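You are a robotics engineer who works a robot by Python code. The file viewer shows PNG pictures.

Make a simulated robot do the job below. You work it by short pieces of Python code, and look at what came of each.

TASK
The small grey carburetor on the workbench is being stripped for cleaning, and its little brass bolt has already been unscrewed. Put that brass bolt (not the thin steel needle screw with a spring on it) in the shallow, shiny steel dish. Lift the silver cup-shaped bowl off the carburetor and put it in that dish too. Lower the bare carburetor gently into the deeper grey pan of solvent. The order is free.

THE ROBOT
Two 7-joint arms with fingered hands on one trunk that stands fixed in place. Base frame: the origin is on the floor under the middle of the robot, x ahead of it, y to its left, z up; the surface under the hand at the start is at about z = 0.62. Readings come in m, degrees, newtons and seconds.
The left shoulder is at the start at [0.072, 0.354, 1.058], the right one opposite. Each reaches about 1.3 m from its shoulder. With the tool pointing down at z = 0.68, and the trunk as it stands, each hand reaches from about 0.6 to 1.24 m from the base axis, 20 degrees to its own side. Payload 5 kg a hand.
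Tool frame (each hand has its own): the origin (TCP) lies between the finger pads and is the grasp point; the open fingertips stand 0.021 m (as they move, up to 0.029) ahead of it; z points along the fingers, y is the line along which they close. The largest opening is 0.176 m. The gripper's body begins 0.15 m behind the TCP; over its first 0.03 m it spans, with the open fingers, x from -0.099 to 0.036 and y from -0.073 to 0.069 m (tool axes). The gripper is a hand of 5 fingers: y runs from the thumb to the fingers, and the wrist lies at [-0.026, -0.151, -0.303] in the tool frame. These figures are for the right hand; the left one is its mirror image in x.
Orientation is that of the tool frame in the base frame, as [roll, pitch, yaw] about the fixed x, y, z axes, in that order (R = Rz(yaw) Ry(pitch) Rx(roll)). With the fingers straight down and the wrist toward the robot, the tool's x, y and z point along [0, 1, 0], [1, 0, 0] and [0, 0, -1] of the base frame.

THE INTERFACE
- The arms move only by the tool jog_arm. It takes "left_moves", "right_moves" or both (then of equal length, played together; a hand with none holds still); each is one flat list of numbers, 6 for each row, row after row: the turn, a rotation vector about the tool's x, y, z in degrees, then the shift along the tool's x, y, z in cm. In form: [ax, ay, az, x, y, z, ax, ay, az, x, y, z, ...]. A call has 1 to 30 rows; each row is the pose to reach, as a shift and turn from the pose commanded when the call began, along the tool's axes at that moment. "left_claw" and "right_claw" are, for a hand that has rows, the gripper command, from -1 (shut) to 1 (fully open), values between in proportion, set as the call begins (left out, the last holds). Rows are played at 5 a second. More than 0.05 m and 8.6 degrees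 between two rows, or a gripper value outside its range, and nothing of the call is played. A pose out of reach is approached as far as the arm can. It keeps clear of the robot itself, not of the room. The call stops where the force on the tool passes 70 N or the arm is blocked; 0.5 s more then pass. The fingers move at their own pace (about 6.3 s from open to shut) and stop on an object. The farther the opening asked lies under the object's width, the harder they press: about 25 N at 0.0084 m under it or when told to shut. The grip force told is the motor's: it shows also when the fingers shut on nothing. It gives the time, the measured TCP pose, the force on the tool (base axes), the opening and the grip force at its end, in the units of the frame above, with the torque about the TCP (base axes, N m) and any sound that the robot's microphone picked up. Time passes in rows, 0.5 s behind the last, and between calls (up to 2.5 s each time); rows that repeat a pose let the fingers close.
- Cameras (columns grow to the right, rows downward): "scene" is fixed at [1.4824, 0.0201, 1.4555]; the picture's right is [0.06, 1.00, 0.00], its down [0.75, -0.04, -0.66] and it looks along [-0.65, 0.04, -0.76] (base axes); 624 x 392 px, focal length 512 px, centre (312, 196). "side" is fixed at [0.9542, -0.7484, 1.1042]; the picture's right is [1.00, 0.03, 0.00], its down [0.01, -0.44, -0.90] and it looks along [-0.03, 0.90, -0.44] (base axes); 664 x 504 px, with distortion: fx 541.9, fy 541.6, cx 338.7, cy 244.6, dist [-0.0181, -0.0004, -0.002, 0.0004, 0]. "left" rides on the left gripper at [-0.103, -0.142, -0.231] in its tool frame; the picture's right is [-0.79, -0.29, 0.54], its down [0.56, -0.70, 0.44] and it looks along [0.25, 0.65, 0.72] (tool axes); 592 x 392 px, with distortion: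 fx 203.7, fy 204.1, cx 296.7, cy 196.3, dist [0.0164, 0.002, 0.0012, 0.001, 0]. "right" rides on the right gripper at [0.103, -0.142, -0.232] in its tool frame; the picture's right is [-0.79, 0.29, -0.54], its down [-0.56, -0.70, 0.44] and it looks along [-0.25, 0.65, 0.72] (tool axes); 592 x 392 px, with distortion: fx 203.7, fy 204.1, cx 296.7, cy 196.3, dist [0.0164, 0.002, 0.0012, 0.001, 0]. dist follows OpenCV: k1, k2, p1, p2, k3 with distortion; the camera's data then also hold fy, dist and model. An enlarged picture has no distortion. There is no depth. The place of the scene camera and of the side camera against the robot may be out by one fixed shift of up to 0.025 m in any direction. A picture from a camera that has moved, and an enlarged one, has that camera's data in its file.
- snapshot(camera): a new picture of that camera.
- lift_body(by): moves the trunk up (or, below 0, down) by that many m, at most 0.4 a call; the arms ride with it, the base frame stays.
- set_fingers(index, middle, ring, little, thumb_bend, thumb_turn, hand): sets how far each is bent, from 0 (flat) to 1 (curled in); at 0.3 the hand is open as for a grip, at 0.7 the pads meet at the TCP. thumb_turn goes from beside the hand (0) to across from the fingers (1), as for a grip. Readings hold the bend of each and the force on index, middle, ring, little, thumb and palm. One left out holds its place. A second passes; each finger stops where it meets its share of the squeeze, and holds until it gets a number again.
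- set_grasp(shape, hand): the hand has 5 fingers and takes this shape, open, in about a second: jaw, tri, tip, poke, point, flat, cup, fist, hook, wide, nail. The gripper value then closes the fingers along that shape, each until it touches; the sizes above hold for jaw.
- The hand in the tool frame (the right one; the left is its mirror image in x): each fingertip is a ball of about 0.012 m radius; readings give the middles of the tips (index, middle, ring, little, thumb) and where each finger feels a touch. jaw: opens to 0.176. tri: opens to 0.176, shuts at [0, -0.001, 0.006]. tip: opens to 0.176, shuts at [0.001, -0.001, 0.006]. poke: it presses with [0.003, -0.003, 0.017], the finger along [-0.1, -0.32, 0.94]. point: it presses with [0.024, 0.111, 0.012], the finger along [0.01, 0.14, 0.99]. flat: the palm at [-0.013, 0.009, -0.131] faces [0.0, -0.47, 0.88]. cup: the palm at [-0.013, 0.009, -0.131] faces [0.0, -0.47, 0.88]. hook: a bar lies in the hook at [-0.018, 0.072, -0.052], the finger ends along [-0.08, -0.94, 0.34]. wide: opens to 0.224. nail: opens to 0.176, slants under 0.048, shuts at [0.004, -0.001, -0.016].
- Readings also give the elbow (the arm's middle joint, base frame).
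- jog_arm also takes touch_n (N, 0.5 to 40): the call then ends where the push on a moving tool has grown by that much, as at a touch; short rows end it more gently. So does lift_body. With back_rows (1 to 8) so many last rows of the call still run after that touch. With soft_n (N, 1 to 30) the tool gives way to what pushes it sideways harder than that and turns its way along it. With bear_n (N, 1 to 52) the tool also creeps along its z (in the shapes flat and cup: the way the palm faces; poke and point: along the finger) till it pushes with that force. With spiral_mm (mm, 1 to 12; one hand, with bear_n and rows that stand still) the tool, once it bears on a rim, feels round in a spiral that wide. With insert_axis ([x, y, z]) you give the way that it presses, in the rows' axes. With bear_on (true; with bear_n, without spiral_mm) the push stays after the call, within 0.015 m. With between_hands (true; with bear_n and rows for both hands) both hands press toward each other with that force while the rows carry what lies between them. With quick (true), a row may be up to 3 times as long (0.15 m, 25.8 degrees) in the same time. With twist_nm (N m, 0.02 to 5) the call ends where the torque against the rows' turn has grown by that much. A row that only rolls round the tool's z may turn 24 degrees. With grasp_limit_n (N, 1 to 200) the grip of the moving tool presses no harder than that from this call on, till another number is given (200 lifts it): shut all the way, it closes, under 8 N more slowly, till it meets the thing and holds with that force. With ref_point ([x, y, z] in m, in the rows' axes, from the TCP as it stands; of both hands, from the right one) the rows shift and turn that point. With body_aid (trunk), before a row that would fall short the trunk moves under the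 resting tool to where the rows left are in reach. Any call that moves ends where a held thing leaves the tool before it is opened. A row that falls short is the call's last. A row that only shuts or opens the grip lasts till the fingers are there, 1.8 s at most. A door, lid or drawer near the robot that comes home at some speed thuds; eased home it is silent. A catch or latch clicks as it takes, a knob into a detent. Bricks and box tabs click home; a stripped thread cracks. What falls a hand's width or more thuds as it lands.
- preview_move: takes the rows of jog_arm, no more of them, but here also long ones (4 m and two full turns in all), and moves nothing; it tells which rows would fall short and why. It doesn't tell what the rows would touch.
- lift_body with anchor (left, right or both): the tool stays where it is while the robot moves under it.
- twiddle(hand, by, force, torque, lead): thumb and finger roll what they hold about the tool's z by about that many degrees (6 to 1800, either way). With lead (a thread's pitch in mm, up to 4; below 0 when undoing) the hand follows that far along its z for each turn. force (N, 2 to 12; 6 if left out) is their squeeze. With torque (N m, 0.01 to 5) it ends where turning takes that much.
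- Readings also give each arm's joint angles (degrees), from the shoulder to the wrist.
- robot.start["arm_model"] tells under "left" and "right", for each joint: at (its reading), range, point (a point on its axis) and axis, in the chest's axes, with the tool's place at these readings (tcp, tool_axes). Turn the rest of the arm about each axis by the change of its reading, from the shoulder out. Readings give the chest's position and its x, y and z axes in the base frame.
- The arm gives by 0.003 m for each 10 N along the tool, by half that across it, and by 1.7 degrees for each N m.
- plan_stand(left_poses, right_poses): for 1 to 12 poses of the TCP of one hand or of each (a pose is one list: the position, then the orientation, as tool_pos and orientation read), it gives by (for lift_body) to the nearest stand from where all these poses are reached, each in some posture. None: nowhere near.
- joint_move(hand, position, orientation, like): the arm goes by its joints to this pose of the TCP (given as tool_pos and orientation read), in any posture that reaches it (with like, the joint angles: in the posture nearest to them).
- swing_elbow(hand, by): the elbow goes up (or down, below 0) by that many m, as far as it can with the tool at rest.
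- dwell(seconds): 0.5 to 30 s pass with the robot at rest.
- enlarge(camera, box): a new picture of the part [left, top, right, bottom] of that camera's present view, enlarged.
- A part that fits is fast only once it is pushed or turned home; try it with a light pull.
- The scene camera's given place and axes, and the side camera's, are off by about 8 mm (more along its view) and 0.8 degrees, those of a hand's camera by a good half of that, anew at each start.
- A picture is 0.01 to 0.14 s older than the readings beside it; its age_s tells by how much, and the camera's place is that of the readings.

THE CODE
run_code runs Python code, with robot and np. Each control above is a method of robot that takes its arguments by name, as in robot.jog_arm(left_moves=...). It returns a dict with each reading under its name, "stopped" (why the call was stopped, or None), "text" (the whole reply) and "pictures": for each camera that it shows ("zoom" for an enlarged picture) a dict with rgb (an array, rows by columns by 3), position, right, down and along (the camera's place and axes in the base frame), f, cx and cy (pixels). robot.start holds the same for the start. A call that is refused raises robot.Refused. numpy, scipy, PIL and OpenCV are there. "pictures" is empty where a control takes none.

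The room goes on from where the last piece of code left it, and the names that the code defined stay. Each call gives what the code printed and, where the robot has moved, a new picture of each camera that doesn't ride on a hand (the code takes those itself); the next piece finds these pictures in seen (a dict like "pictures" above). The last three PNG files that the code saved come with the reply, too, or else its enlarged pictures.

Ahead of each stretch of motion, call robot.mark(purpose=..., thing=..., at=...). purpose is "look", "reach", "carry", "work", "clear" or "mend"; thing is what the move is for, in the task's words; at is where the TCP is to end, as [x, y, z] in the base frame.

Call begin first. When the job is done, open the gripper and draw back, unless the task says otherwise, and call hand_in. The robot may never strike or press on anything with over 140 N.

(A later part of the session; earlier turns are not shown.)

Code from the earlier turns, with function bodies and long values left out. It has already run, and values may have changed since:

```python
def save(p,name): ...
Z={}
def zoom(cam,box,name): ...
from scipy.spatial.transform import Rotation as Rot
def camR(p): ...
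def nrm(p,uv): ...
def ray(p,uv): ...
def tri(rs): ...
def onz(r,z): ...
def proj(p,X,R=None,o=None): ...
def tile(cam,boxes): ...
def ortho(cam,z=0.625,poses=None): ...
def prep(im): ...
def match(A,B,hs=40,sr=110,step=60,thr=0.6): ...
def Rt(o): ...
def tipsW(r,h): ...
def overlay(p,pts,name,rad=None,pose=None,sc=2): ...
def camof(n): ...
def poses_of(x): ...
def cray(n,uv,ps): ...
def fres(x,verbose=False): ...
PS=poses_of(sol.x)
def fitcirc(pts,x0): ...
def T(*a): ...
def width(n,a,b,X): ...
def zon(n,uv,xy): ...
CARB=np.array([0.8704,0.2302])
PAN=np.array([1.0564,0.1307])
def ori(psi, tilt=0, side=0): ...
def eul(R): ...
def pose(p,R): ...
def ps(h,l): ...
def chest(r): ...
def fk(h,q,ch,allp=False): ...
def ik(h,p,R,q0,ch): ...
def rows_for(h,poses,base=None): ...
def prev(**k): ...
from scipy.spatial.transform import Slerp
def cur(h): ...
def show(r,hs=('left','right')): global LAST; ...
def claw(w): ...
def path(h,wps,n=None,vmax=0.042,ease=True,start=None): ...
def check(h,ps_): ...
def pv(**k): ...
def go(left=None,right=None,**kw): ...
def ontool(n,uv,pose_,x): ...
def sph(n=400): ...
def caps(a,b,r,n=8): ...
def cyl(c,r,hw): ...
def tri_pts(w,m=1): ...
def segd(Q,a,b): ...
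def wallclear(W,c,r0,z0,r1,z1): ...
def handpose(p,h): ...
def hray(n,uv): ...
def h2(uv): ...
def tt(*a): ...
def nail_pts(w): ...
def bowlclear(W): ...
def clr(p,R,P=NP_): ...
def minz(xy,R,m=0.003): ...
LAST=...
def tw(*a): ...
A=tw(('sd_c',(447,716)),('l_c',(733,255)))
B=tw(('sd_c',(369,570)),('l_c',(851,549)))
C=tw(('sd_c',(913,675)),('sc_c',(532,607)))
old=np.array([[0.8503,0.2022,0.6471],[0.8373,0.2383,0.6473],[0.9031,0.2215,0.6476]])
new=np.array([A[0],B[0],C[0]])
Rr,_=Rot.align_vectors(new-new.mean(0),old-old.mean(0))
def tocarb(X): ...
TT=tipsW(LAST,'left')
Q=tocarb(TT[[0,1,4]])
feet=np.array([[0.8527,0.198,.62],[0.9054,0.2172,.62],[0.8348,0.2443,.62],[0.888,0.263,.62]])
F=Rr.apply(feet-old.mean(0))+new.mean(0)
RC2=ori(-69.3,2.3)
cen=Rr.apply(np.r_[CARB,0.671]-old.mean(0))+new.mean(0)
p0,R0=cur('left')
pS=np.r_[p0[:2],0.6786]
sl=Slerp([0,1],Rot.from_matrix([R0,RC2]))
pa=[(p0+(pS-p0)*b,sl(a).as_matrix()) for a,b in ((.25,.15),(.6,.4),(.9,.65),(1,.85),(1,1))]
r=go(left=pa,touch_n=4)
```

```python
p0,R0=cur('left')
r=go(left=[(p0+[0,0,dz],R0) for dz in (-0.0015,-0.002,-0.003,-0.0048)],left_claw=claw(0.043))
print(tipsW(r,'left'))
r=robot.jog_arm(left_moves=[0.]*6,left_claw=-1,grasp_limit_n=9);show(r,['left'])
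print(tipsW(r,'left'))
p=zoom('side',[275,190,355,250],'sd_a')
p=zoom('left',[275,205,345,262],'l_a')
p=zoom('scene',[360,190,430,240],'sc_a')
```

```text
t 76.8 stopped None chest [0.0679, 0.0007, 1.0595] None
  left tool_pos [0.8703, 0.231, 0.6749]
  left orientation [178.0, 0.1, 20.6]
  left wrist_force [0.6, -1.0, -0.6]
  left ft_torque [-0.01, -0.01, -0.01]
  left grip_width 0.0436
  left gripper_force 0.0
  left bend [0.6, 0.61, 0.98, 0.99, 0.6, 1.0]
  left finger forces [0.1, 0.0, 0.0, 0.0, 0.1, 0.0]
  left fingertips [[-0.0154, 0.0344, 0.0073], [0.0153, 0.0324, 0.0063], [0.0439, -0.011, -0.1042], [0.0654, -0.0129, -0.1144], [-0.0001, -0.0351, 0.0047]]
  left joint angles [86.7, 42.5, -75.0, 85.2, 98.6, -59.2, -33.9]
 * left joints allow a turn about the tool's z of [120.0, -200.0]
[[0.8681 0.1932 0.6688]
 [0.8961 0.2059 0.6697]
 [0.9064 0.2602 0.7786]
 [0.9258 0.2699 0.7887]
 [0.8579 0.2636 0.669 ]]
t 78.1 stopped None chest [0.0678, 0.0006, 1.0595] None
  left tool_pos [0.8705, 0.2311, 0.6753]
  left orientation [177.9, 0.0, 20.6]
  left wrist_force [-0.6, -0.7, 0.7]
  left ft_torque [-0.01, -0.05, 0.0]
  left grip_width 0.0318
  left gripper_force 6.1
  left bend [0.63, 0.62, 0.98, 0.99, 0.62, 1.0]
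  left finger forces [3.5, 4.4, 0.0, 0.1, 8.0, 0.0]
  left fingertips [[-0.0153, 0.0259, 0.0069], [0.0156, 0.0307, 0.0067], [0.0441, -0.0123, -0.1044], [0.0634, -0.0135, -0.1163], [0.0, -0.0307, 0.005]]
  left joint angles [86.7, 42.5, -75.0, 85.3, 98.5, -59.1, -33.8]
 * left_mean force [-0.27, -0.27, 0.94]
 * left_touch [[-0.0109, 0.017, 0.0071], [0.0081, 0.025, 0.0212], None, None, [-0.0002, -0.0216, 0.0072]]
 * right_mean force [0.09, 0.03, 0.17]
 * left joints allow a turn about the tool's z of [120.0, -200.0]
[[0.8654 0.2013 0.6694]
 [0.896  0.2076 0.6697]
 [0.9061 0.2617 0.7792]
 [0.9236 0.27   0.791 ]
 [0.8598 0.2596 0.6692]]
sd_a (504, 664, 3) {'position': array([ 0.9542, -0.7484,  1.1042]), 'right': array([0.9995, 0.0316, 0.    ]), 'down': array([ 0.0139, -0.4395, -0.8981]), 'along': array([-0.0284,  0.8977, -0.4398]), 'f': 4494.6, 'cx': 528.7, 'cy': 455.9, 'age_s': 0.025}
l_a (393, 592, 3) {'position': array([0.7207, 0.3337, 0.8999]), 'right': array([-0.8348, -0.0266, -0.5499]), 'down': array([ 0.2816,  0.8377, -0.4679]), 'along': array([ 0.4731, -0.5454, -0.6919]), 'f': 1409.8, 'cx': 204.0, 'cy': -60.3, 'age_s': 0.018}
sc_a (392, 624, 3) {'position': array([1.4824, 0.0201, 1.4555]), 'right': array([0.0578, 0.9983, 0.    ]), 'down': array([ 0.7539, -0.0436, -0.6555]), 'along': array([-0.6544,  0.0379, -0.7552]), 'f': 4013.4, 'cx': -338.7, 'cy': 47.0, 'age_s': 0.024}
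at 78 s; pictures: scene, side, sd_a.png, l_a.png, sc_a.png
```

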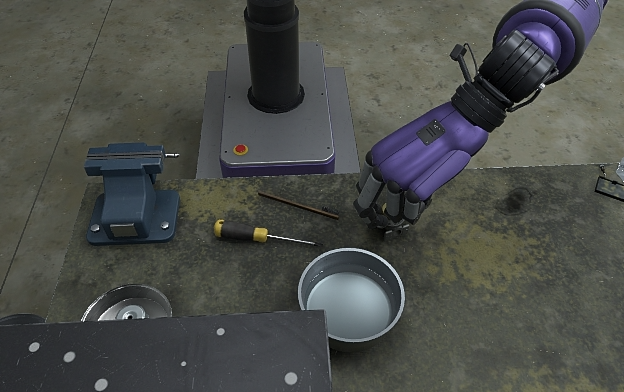

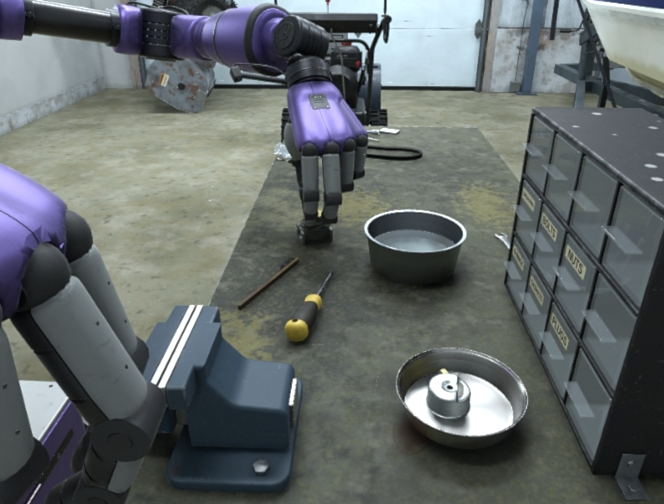

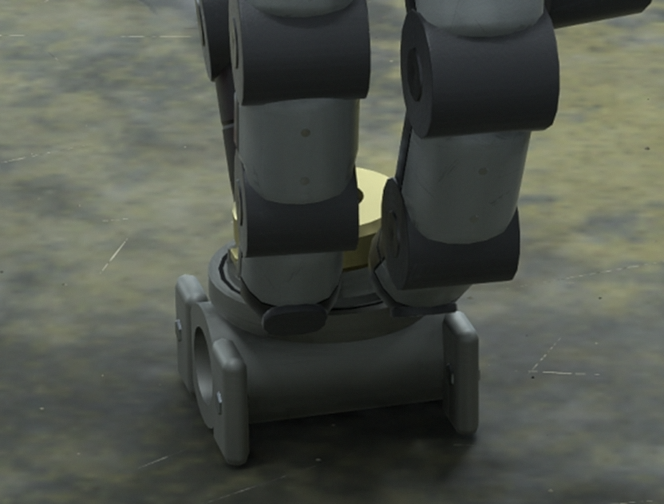

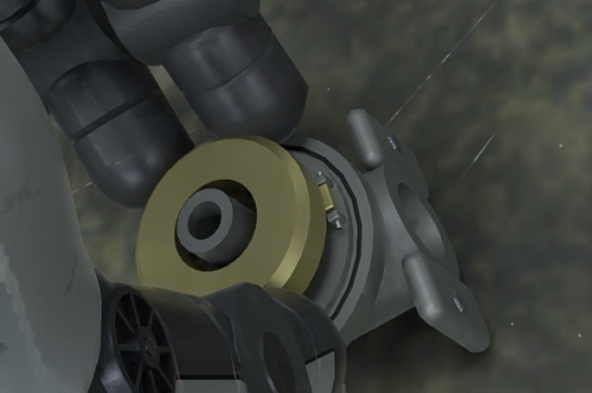

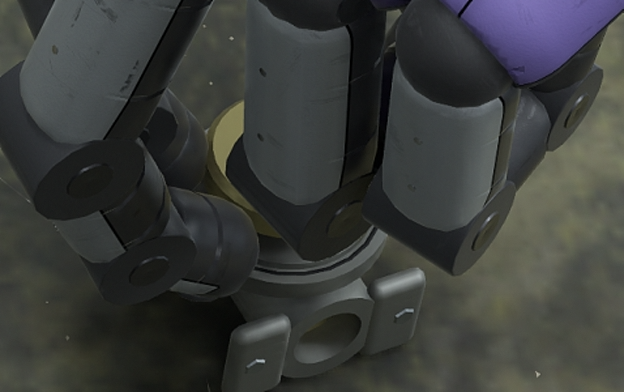

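```python
robot.mark(purpose='carry',thing='bare carburetor',at=[1.05,0.131,0.689])
gC=cur('left');p0,R0=gC
r=go(left=[(p0+[0,0,dz],R0) for dz in (0.002,0.006,0.013,0.021,0.028,0.032)])
print(tipsW(r,'left'))
zoom('side',[275,178,355,238],'sd_c');zoom('left',[275,205,345,262],'l_c');zoom('scene',[360,183,430,233],'sc_c')
for n in ('sd_c','l_c','sc_c'): overlay(Z[n],[],n)
```

```text
t 79.9 stopped None chest [0.0666, 0.0001, 1.0626] None
  left tool_pos [0.8709, 0.2302, 0.7072]
  left orientation [177.9, 0.0, 20.6]
  left wrist_force [0.1, 0.1, -2.4]
  left ft_torque [-0.01, -0.04, 0.02]
  left grip_width 0.03
  left gripper_force 9.1
  left bend [0.63, 0.63, 1.0, 1.0, 0.63, 1.0]
  left finger forces [4.8, 2.4, 0.0, 0.0, 7.7, 0.0]
  left fingertips [[-0.0153, 0.0259, 0.0069], [0.0163, 0.0279, 0.0071], [0.0444, -0.0072, -0.1158], [0.0649, -0.0088, -0.1244], [-0.0003, -0.0305, 0.0054]]
  left joint angles [88.9, 42.8, -74.9, 85.8, 99.5, -60.7, -32.6]
 * left_touch [[-0.0109, 0.0184, 0.0077], [0.0108, 0.0176, 0.0056], None, None, [0.0009, -0.0179, 0.0055]]
 * left joints allow a turn about the tool's z of [120.0, -200.0]
[[0.8658 0.2004 0.7013]
 [0.8961 0.2096 0.7011]
 [0.9084 0.2565 0.8227]
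 [0.927  0.2655 0.8312]
 [0.86   0.2584 0.7007]]
sd_c (504, 664, 3) {'position': array([ 0.9542, -0.7484,  1.1042]), 'right': array([0.9995, 0.0316, 0.    ]), 'down': array([ 0.0139, -0.4395, -0.8981]), 'along': array([-0.0284,  0.8977, -0.4398]), 'f': 4494.6, 'cx': 528.7, 'cy': 555.5, 'age_s': 0.033}
l_c (393, 592, 3) {'position': array([0.72  , 0.3347, 0.9323]), 'right': array([-0.8351, -0.0275, -0.5494]), 'down': array([ 0.2802,  0.8381, -0.468 ]), 'along': array([ 0.4733, -0.5447, -0.6923]), 'f': 1409.8, 'cx': 204.0, 'cy': -60.3, 'age_s': 0.025}
sc_c (392, 624, 3) {'position': array([1.4824, 0.0201, 1.4555]), 'right': array([0.0578, 0.9983, 0.    ]), 'down': array([ 0.7539, -0.0436, -0.6555]), 'along': array([-0.6544,  0.0379, -0.7552]), 'f': 4013.4, 'cx': -338.7, 'cy': 101.9, 'age_s': 0.032}
at 80 s; pictures: scene, side, sd_c.png, l_c.png, sc_c.png
```

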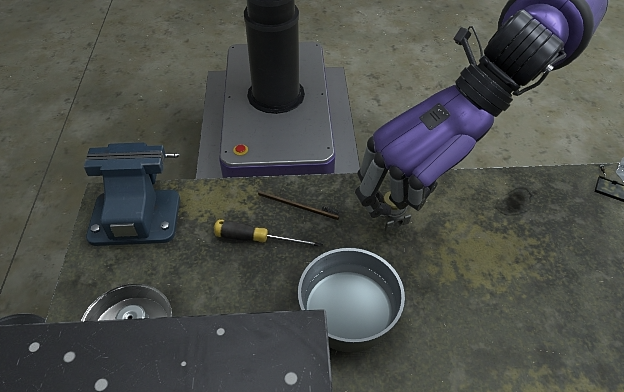

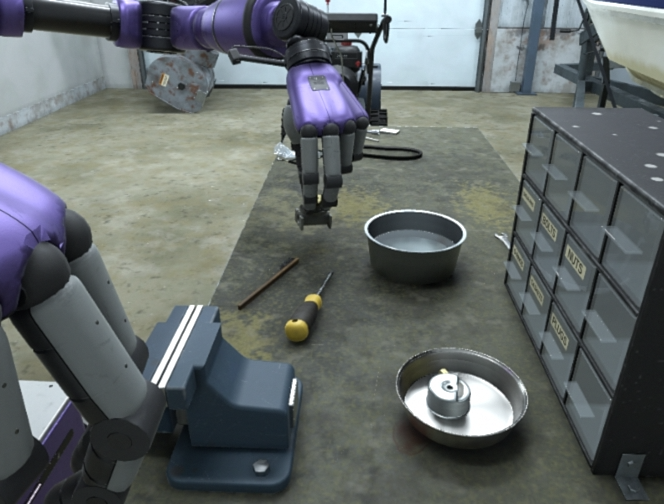

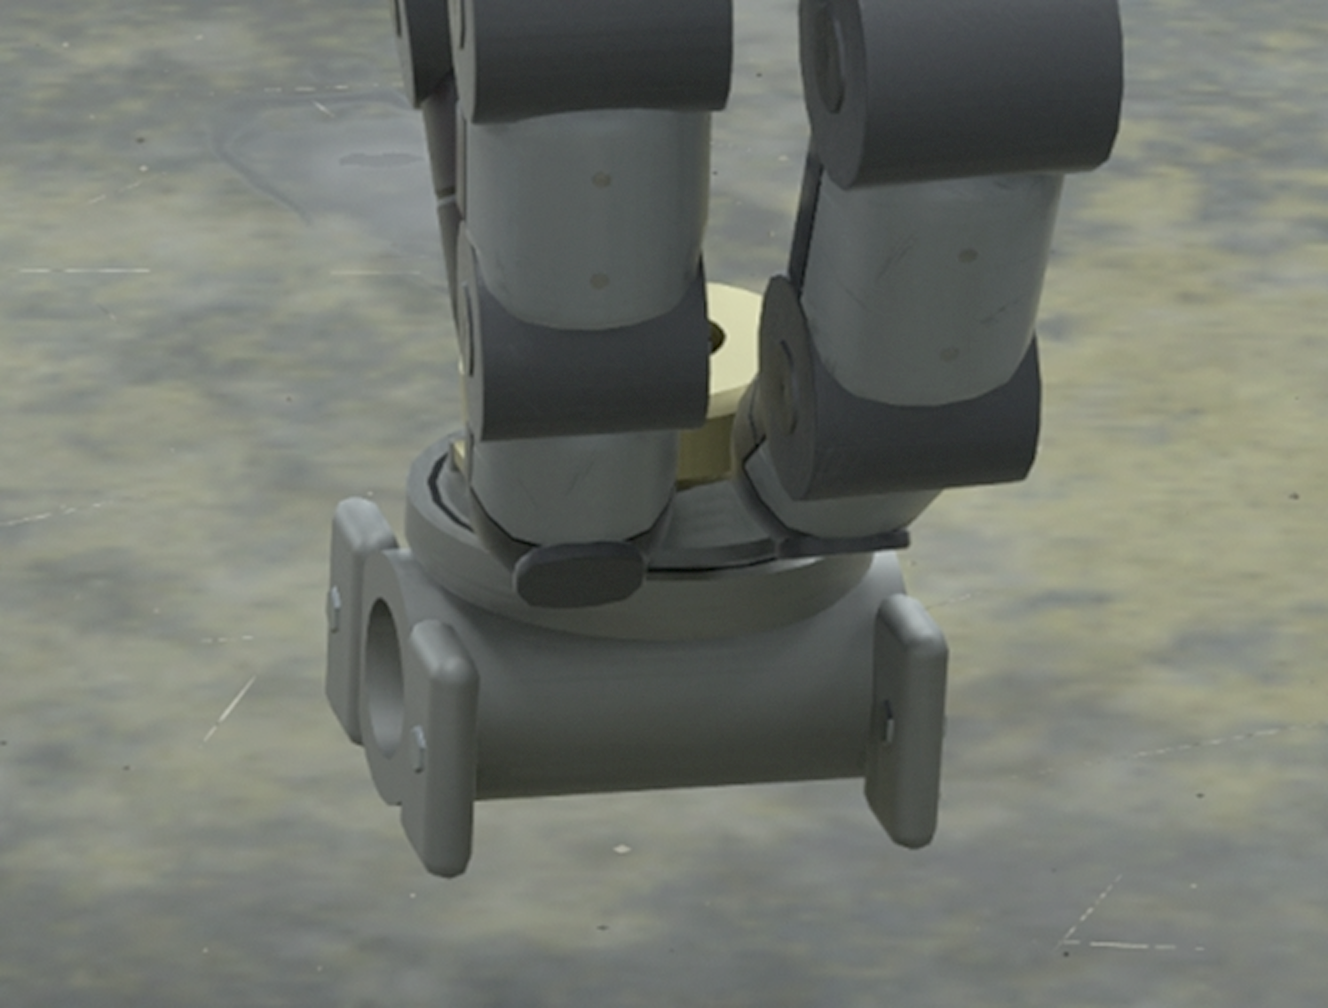

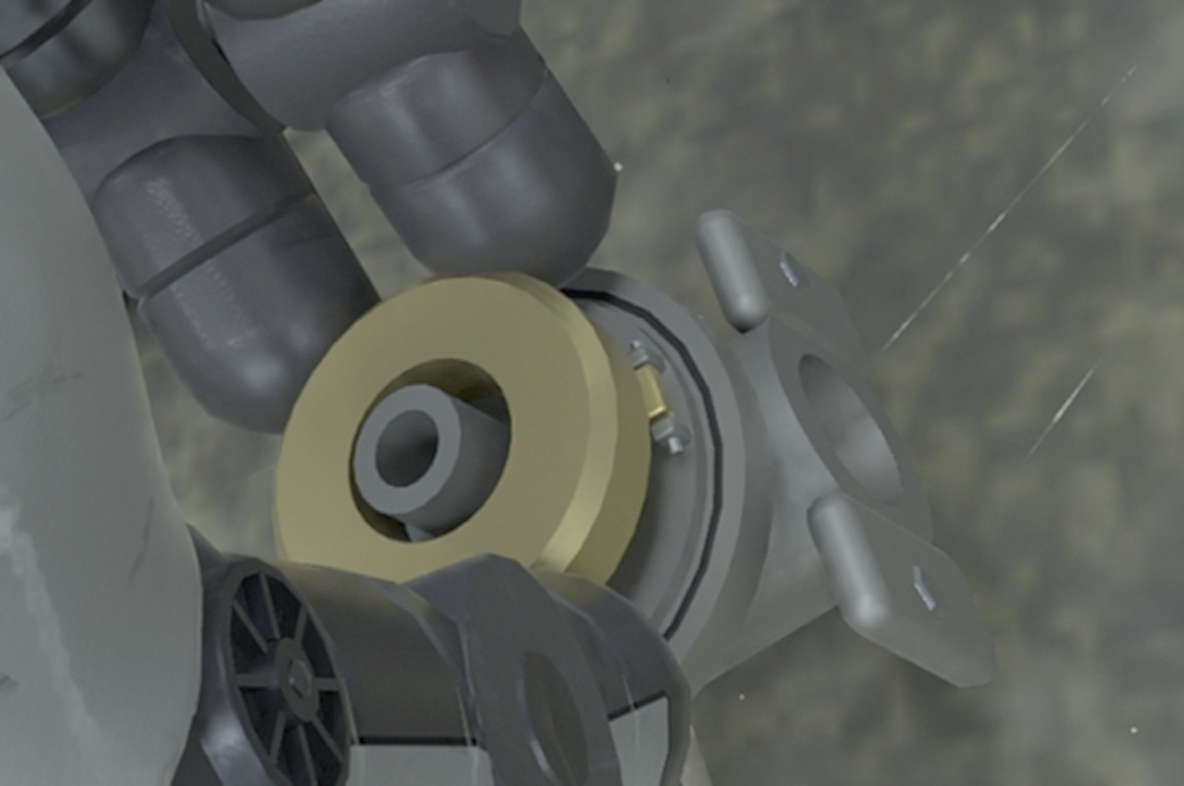

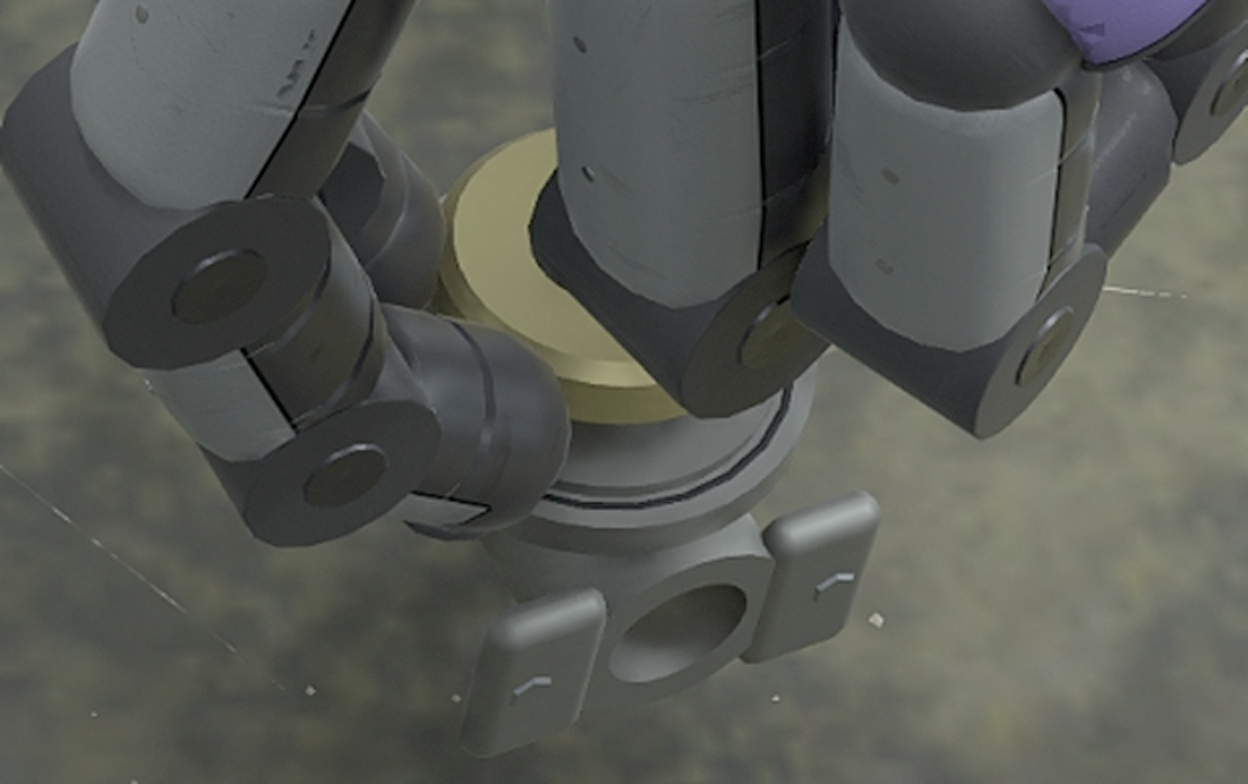

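```python
A=tw(('sd_c',(441,641)),('l_c',(728,268)));B=tw(('sd_c',(364,519)),('l_c',(846,561)));C=tw(('sd_c',(913,616)),('sc_c',(545,607)))
print(A,B,C);new=np.array([A[0],B[0],C[0]])
Rr,_=Rot.align_vectors(new-new.mean(0),old-old.mean(0));print(np.degrees(Rr.as_rotvec()))
TT=tipsW(LAST,'left');Q=tocarb(TT[[0,1,4]]);print(np.c_[np.linalg.norm(Q[:,:2]-CARB,axis=1),Q[:,2]])
F=Rr.apply(feet-old.mean(0))+new.mean(0);print(F)
p0,R0=cur('left');Ft=(F-p0)@R0
lev=Rot.from_rotvec(-Rr.as_rotvec()*[1,1,0]).as_matrix()
RP=Rot.from_euler('z',32,degrees=True).as_matrix()@lev@R0
off=(Ft@RP.T);print(off)
pP=np.r_[PAN,0.633]-off.mean(0);print(pP)
if Q[:,2].max()<0.6735:
    robot.mark(purpose='carry',thing='bare carburetor',at=[float(v) for v in pP])
    sl=Slerp([0,1],Rot.from_matrix([R0,RP]));m=lambda a:sl(a).as_matrix()
    pa=path('left',[([0.882,0.224,0.752],m(.08)),([0.93,0.198,0.778],m(.35)),([1.02,0.15,0.776],m(.85)),(np.r_[pP[:2]+[-0.003,0.0015],0.755],RP),(np.r_[pP[:2],0.728],RP)],n=20)
    if pv(left=pa):
        r=go(left=pa)
        zoom('side',[350,160,490,290],'sd_a');zoom('left',[275,205,345,262],'l_a');zoom('left',[230,160,420,310],'l_b')
```

```text
(array([0.8486, 0.2047, 0.6792]), [1.2, 1.2]) (array([0.8361, 0.2403, 0.6792]), [1.1, 1.1]) (array([0.9027, 0.2218, 0.6766]), [0.2, 0.2])
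[-1.387   2.8484 -1.447 ]
[[0.0322 0.6699]
 [0.0339 0.6715]
 [0.0284 0.6704]]
[[0.8497 0.1992 0.6521]
 [0.9028 0.2171 0.6491]
 [0.833  0.246  0.6519]
 [0.8865 0.2633 0.6488]]
[[ 0.0001 -0.0349 -0.0568]
 [ 0.0357  0.0084 -0.0568]
 [-0.0389 -0.0041 -0.0567]
 [-0.0026  0.039  -0.0568]]
[1.0578 0.1286 0.6898]
left 20 (np.float64(0.019796926196570395), np.float64(2.7730189318454324))
every row is in reach
left fingertips at the last pose, as now bent (base frame): [[1.068, 0.101, 0.722], [1.089, 0.124, 0.723], [1.071, 0.165, 0.845], [1.082, 0.183, 0.855], [1.033, 0.147, 0.722]]
t 84.3 stopped None chest [0.0668, 0.0001, 1.0625] None
  left tool_pos [1.0571, 0.1286, 0.7291]
  left orientation [177.9, -3.0, 52.1]
  left wrist_force [0.0, 0.1, -2.2]
  left ft_torque [-0.01, -0.02, 0.01]
  left grip_width 0.0291
  left gripper_force 8.5
  left bend [0.63, 0.63, 1.0, 1.0, 0.63, 1.0]
  left finger forces [4.7, 2.9, 0.1, 0.0, 7.8, 0.1]
  left fingertips [[-0.0153, 0.0259, 0.0069], [0.0163, 0.0279, 0.0071], [0.0444, -0.0072, -0.1158], [0.0649, -0.0088, -0.1244], [0.0006, -0.0292, 0.0065]]
  left joint angles [96.9, 22.0, -82.5, 62.9, 77.9, -53.4, 3.0]
 * left_touch [[-0.0101, 0.0173, 0.0075], [0.0105, 0.0174, 0.007], None, None, [-0.0005, -0.0179, 0.0062]]
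 * left joints allow a turn about the tool's z of [30.0, -100.0]
sd_a (504, 664, 3) {'position': array([ 0.9542, -0.7484,  1.1042]), 'right': array([0.9995, 0.0316, 0.    ]), 'down': array([ 0.0139, -0.4395, -0.8981]), 'along': array([-0.0284,  0.8977, -0.4398]), 'f': 2099.2, 'cx': 16.6, 'cy': 327.6, 'age_s': 0.019}
l_a (393, 592, 3) {'position': array([0.8682, 0.1306, 0.9474]), 'right': array([-0.6786, -0.4365, -0.5908]), 'down': array([-0.1858,  0.8801, -0.4368]), 'along': array([ 0.7107, -0.1866, -0.6783]), 'f': 1409.8, 'cx': 204.0, 'cy': -60.3, 'age_s': 0.045}
l_b (393, 592, 3) {'position': array([0.8682, 0.1306, 0.9474]), 'right': array([-0.6786, -0.4365, -0.5908]), 'down': array([-0.1858,  0.8801, -0.4368]), 'along': array([ 0.7107, -0.1866, -0.6783]), 'f': 537.1, 'cx': 222.6, 'cy': 95.4, 'age_s': 0.045}
at 84 s; pictures: scene, side, sd_a.png, l_a.png, l_b.png
```

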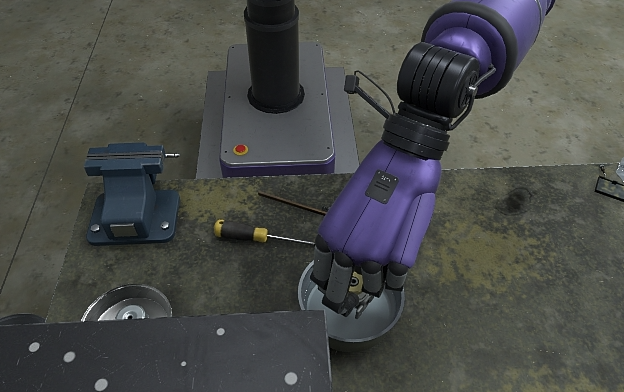

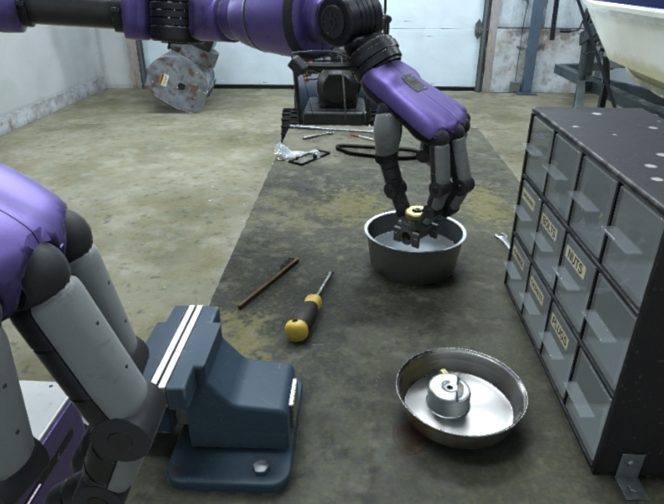

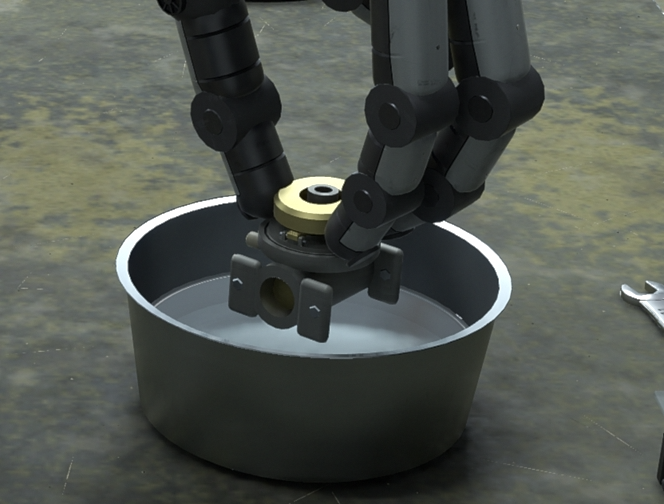

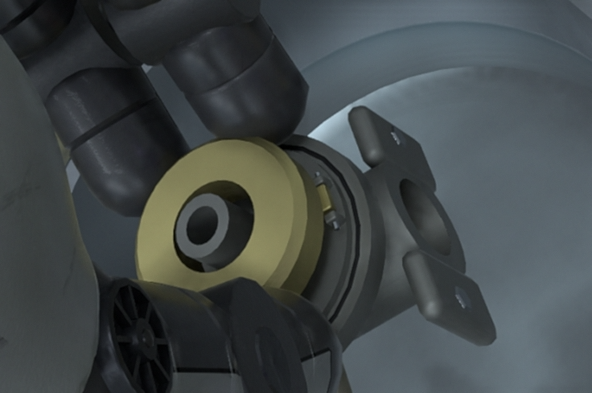

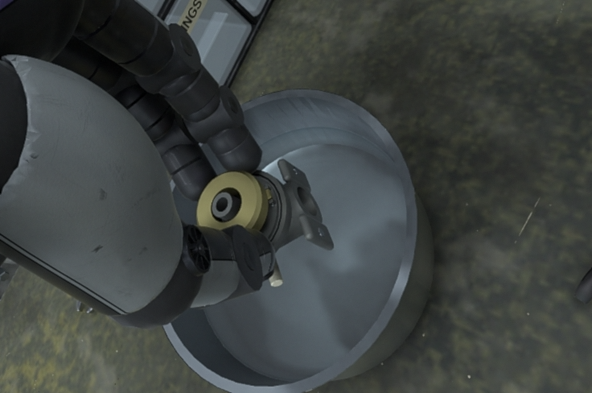

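```python
zs=[0.727,0.7235,0.7195,0.7155,0.712,0.709,0.706,0.703,0.7005]+list(np.arange(0.6985,0.680,-0.002))
r=go(left=[(np.r_[pP[:2],z],RP) for z in zs],touch_n=2.0)
zoom('side',[350,170,490,290],'sd_a');zoom('left',[275,205,345,262],'l_a');zoom('scene',[280,240,430,350],'sc_a')
```

```text
t 88.4 stopped None chest [0.0668, -0.0, 1.0623] None
  left tool_pos [1.0595, 0.1284, 0.682]
  left orientation [178.4, -3.3, 52.7]
  left wrist_force [-0.7, -1.1, 0.3]
  left ft_torque [-0.02, -0.03, 0.01]
  left grip_width 0.0306
  left gripper_force 9.4
  left bend [0.64, 0.63, 1.0, 1.0, 0.63, 1.0]
  left finger forces [5.7, 3.2, 0.0, 0.0, 8.6, 0.0]
  left fingertips [[-0.0153, 0.0259, 0.0069], [0.0148, 0.0277, 0.0068], [0.0444, -0.0072, -0.1158], [0.0649, -0.0088, -0.1244], [-0.0011, -0.0304, 0.0044]]
  left joint angles [94.6, 21.3, -84.1, 61.8, 76.4, -50.6, 3.6]
 * left_touch [[-0.0112, 0.0171, 0.0065], [0.0092, 0.0182, 0.0053], None, None, [0.0002, -0.0185, 0.0058]]
 * left joints allow a turn about the tool's z of [30.0, -100.0]
sd_a (504, 664, 3) {'position': array([ 0.9542, -0.7484,  1.1042]), 'right': array([0.9995, 0.0316, 0.    ]), 'down': array([ 0.0139, -0.4395, -0.8981]), 'along': array([-0.0284,  0.8977, -0.4398]), 'f': 2273.7, 'cx': -9.7, 'cy': 312.9, 'age_s': 0.037}
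l_a (393, 592, 3) {'position': array([0.8699, 0.1264, 0.9004]), 'right': array([-0.676 , -0.4372, -0.5931]), 'down': array([-0.1939,  0.8821, -0.4293]), 'along': array([ 0.7109, -0.1752, -0.6811]), 'f': 1409.8, 'cx': 204.0, 'cy': -60.3, 'age_s': 0.03}
sc_a (392, 624, 3) {'position': array([1.4824, 0.0201, 1.4555]), 'right': array([0.0578, 0.9983, 0.    ]), 'down': array([ 0.7539, -0.0436, -0.6555]), 'along': array([-0.6544,  0.0379, -0.7552]), 'f': 1824.3, 'cx': 158.8, 'cy': -156.8, 'age_s': 0.036}
at 88 s; pictures: scene, side, sd_a.png, l_a.png, sc_a.png
```

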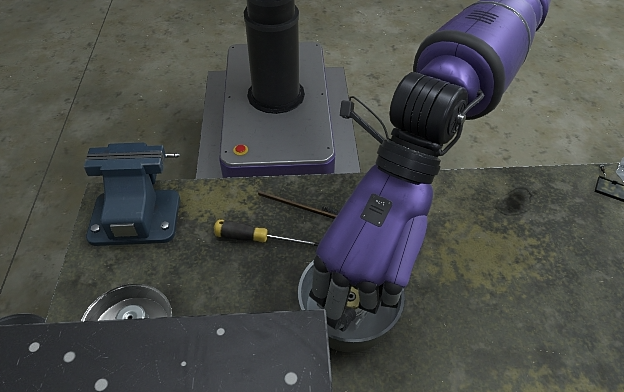

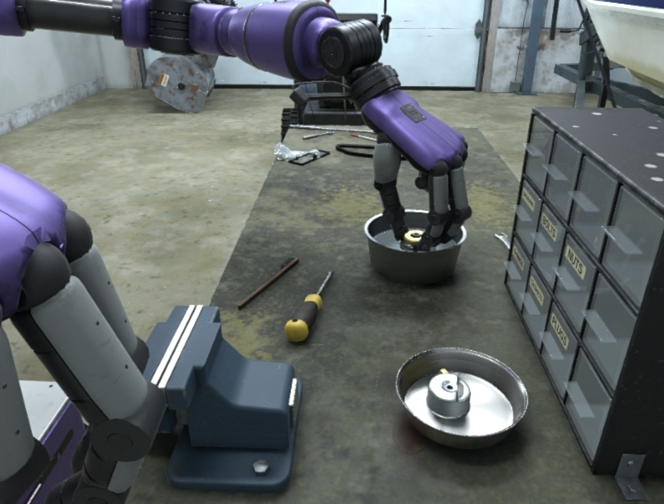

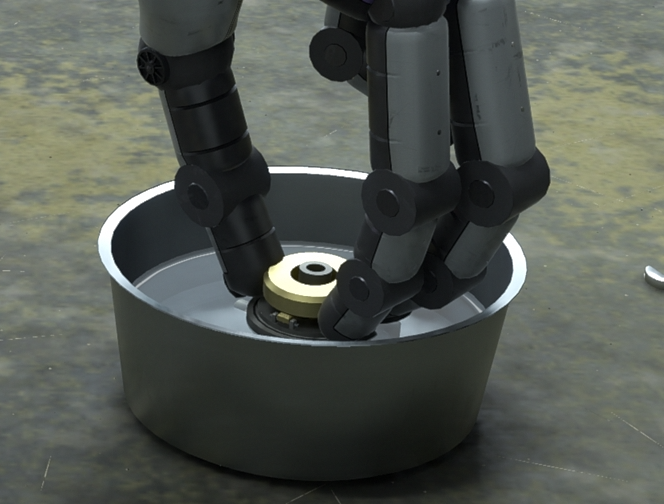

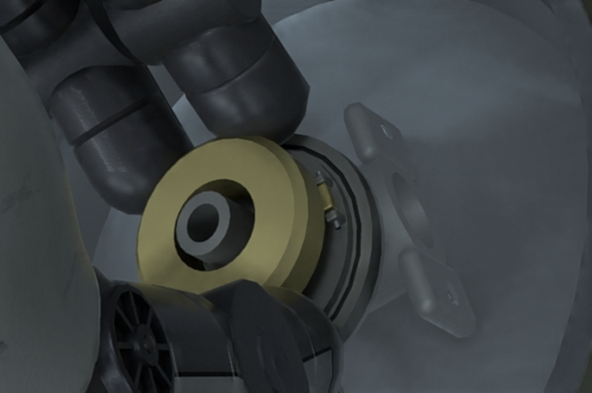

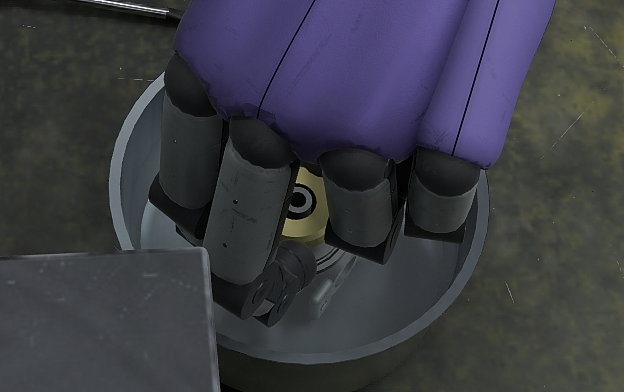

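```python
LPARK=np.array([0.86,0.36,0.85])
robot.mark(purpose='clear',thing='bare carburetor',at=[float(v) for v in LPARK])
r=robot.jog_arm(left_moves=[0.]*6,left_claw=claw(0.041));show(r,['left'])
if max(r['left_finger forces'])<0.6:
    pg,Rg=cur('left')
    up=[(pg+[0,0,dz],Rg) for dz in (0.003,0.010,0.021,0.036)]
    rest=path('left',[(pg+[-0.012,0.012,0.085],ori(-35,2,2)),(LPARK,ori(-10))],n=200,start=up[-1],ease=False)
    v=np.array([.55,.75,.95,1,1,1,1,1,.9,.7,.45,.2]);idx=(np.cumsum(v)/v.sum()*200).round().astype(int)-1
    pa=up+[rest[i] for i in idx]
    if pv(left=pa): r=go(left=pa)
zoom('side',[350,195,480,295],'sd_a');zoom('side',[380,335,545,460],'sd_b');zoom('scene',[270,240,440,350],'sc_a')
```

```text
t 90.4 stopped None chest [0.0667, 0.0001, 1.0623] None
  left tool_pos [1.0557, 0.1276, 0.6809]
  left orientation [178.3, -3.3, 52.7]
  left wrist_force [0.7, 1.1, 0.4]
  left ft_torque [0.0, 0.02, 0.01]
  left grip_width 0.0404
  left gripper_force 0.0
  left bend [0.6, 0.61, 0.95, 0.96, 0.61, 1.0]
  left finger forces [0.0, 0.0, 0.0, 0.0, 0.0, 0.1]
  left fingertips [[-0.0154, 0.033, 0.0068], [0.0156, 0.033, 0.0074], [0.0431, -0.0119, -0.0965], [0.0634, -0.0135, -0.1081], [-0.0003, -0.0354, 0.0043]]
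  left joint angles [94.6, 21.5, -84.1, 62.1, 76.2, -50.6, 4.0]
 * left_mean force [-0.08, 0.01, -0.01]
 * right_mean force [0.08, -0.16, 0.08]
 * left joints allow a turn about the tool's z of [30.0, -100.0]
left 16 (np.float64(0.04235306874440356), np.float64(3.242735573368619))
every row is in reach
left fingertips at the last pose, as now bent (base frame): [[0.89, 0.339, 0.842], [0.896, 0.37, 0.842], [0.856, 0.406, 0.946], [0.858, 0.426, 0.957], [0.826, 0.366, 0.844]]
t 94.1 stopped None chest [0.0667, 0.0009, 1.0615] None
  left tool_pos [0.8598, 0.3615, 0.8485]
  left orientation [179.5, 0.4, 80.2]
  left wrist_force [-0.2, 0.4, -0.7]
  left ft_torque [-0.04, 0.1, -0.05]
  left grip_width 0.0404
  left gripper_force 0.2
  left bend [0.6, 0.61, 0.95, 0.96, 0.61, 1.0]
  left finger forces [0.1, 0.0, 0.0, 0.0, 0.0, 0.0]
  left fingertips [[-0.0154, 0.033, 0.0068], [0.0156, 0.033, 0.0074], [0.0431, -0.0119, -0.0965], [0.0634, -0.0135, -0.1081], [-0.0003, -0.0354, 0.0043]]
  left joint angles [105.0, 55.4, -82.1, 105.9, 69.1, -70.7, 43.6]
 * left joints allow a turn about the tool's z of [130.0, -160.0]
sd_a (504, 664, 3) {'position': array([ 0.9542, -0.7484,  1.1042]), 'right': array([0.9995, 0.0316, 0.    ]), 'down': array([ 0.0139, -0.4395, -0.8981]), 'along': array([-0.0284,  0.8977, -0.4398]), 'f': 2727.3, 'cx': -52.6, 'cy': 249.8, 'age_s': 0.046}
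sd_b (504, 664, 3) {'position': array([ 0.9542, -0.7484,  1.1042]), 'right': array([0.9995, 0.0316, 0.    ]), 'down': array([ 0.0139, -0.4395, -0.8981]), 'along': array([-0.0284,  0.8977, -0.4398]), 'f': 2157.6, 'cx': -163.8, 'cy': -361.0, 'age_s': 0.046}
sc_a (392, 624, 3) {'position': array([1.4824, 0.0201, 1.4555]), 'right': array([0.0578, 0.9983, 0.    ]), 'down': array([ 0.7539, -0.0436, -0.6555]), 'along': array([-0.6544,  0.0379, -0.7552]), 'f': 1824.3, 'cx': 158.8, 'cy': -156.8, 'age_s': 0.045}
at 94 s; pictures: scene, side, sd_a.png, sd_b.png, sc_a.png
```

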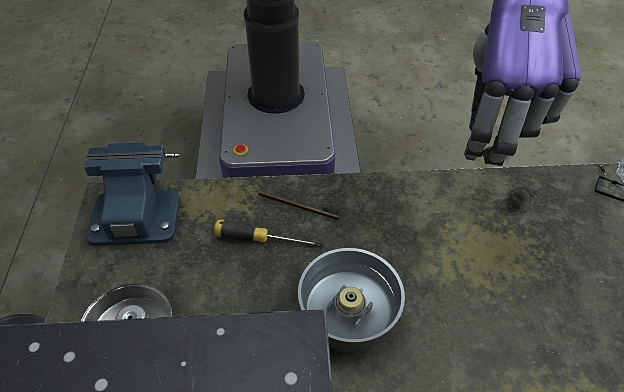

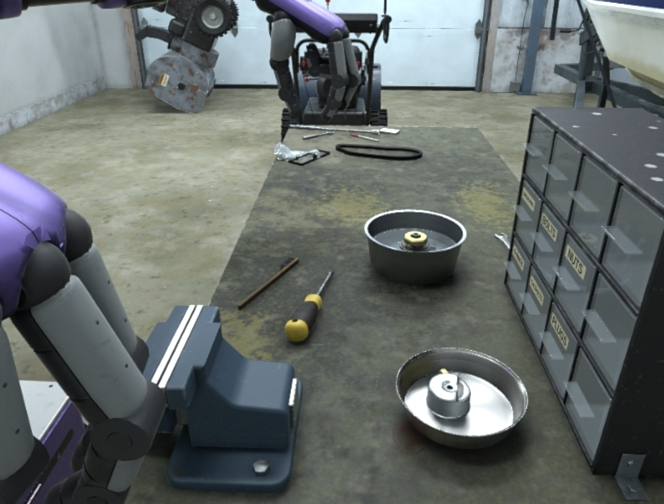

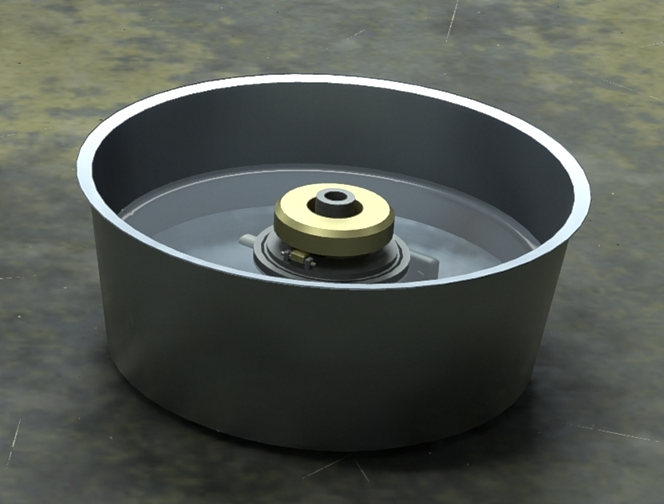

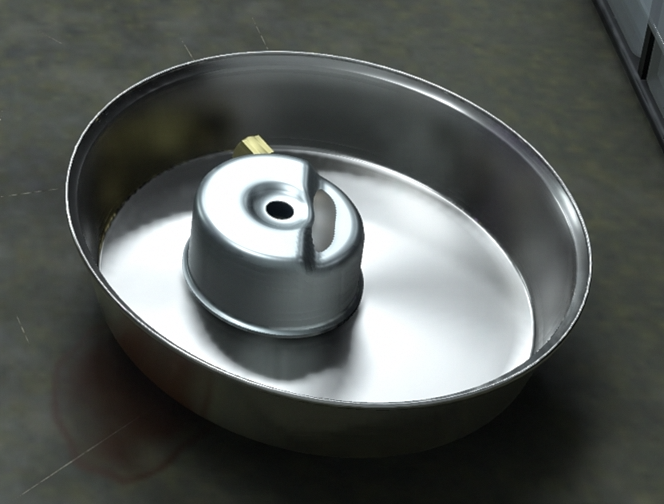

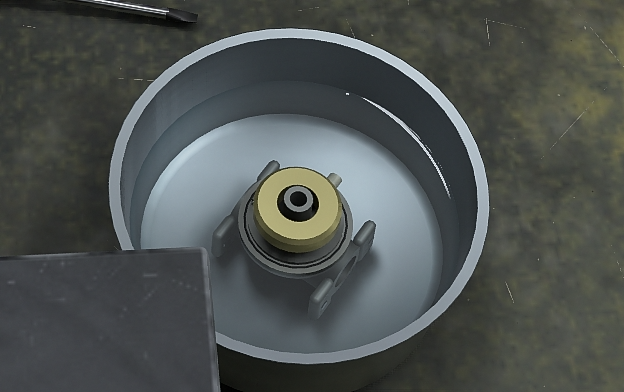

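Request:
hand_in()

```text
Handed in.
```

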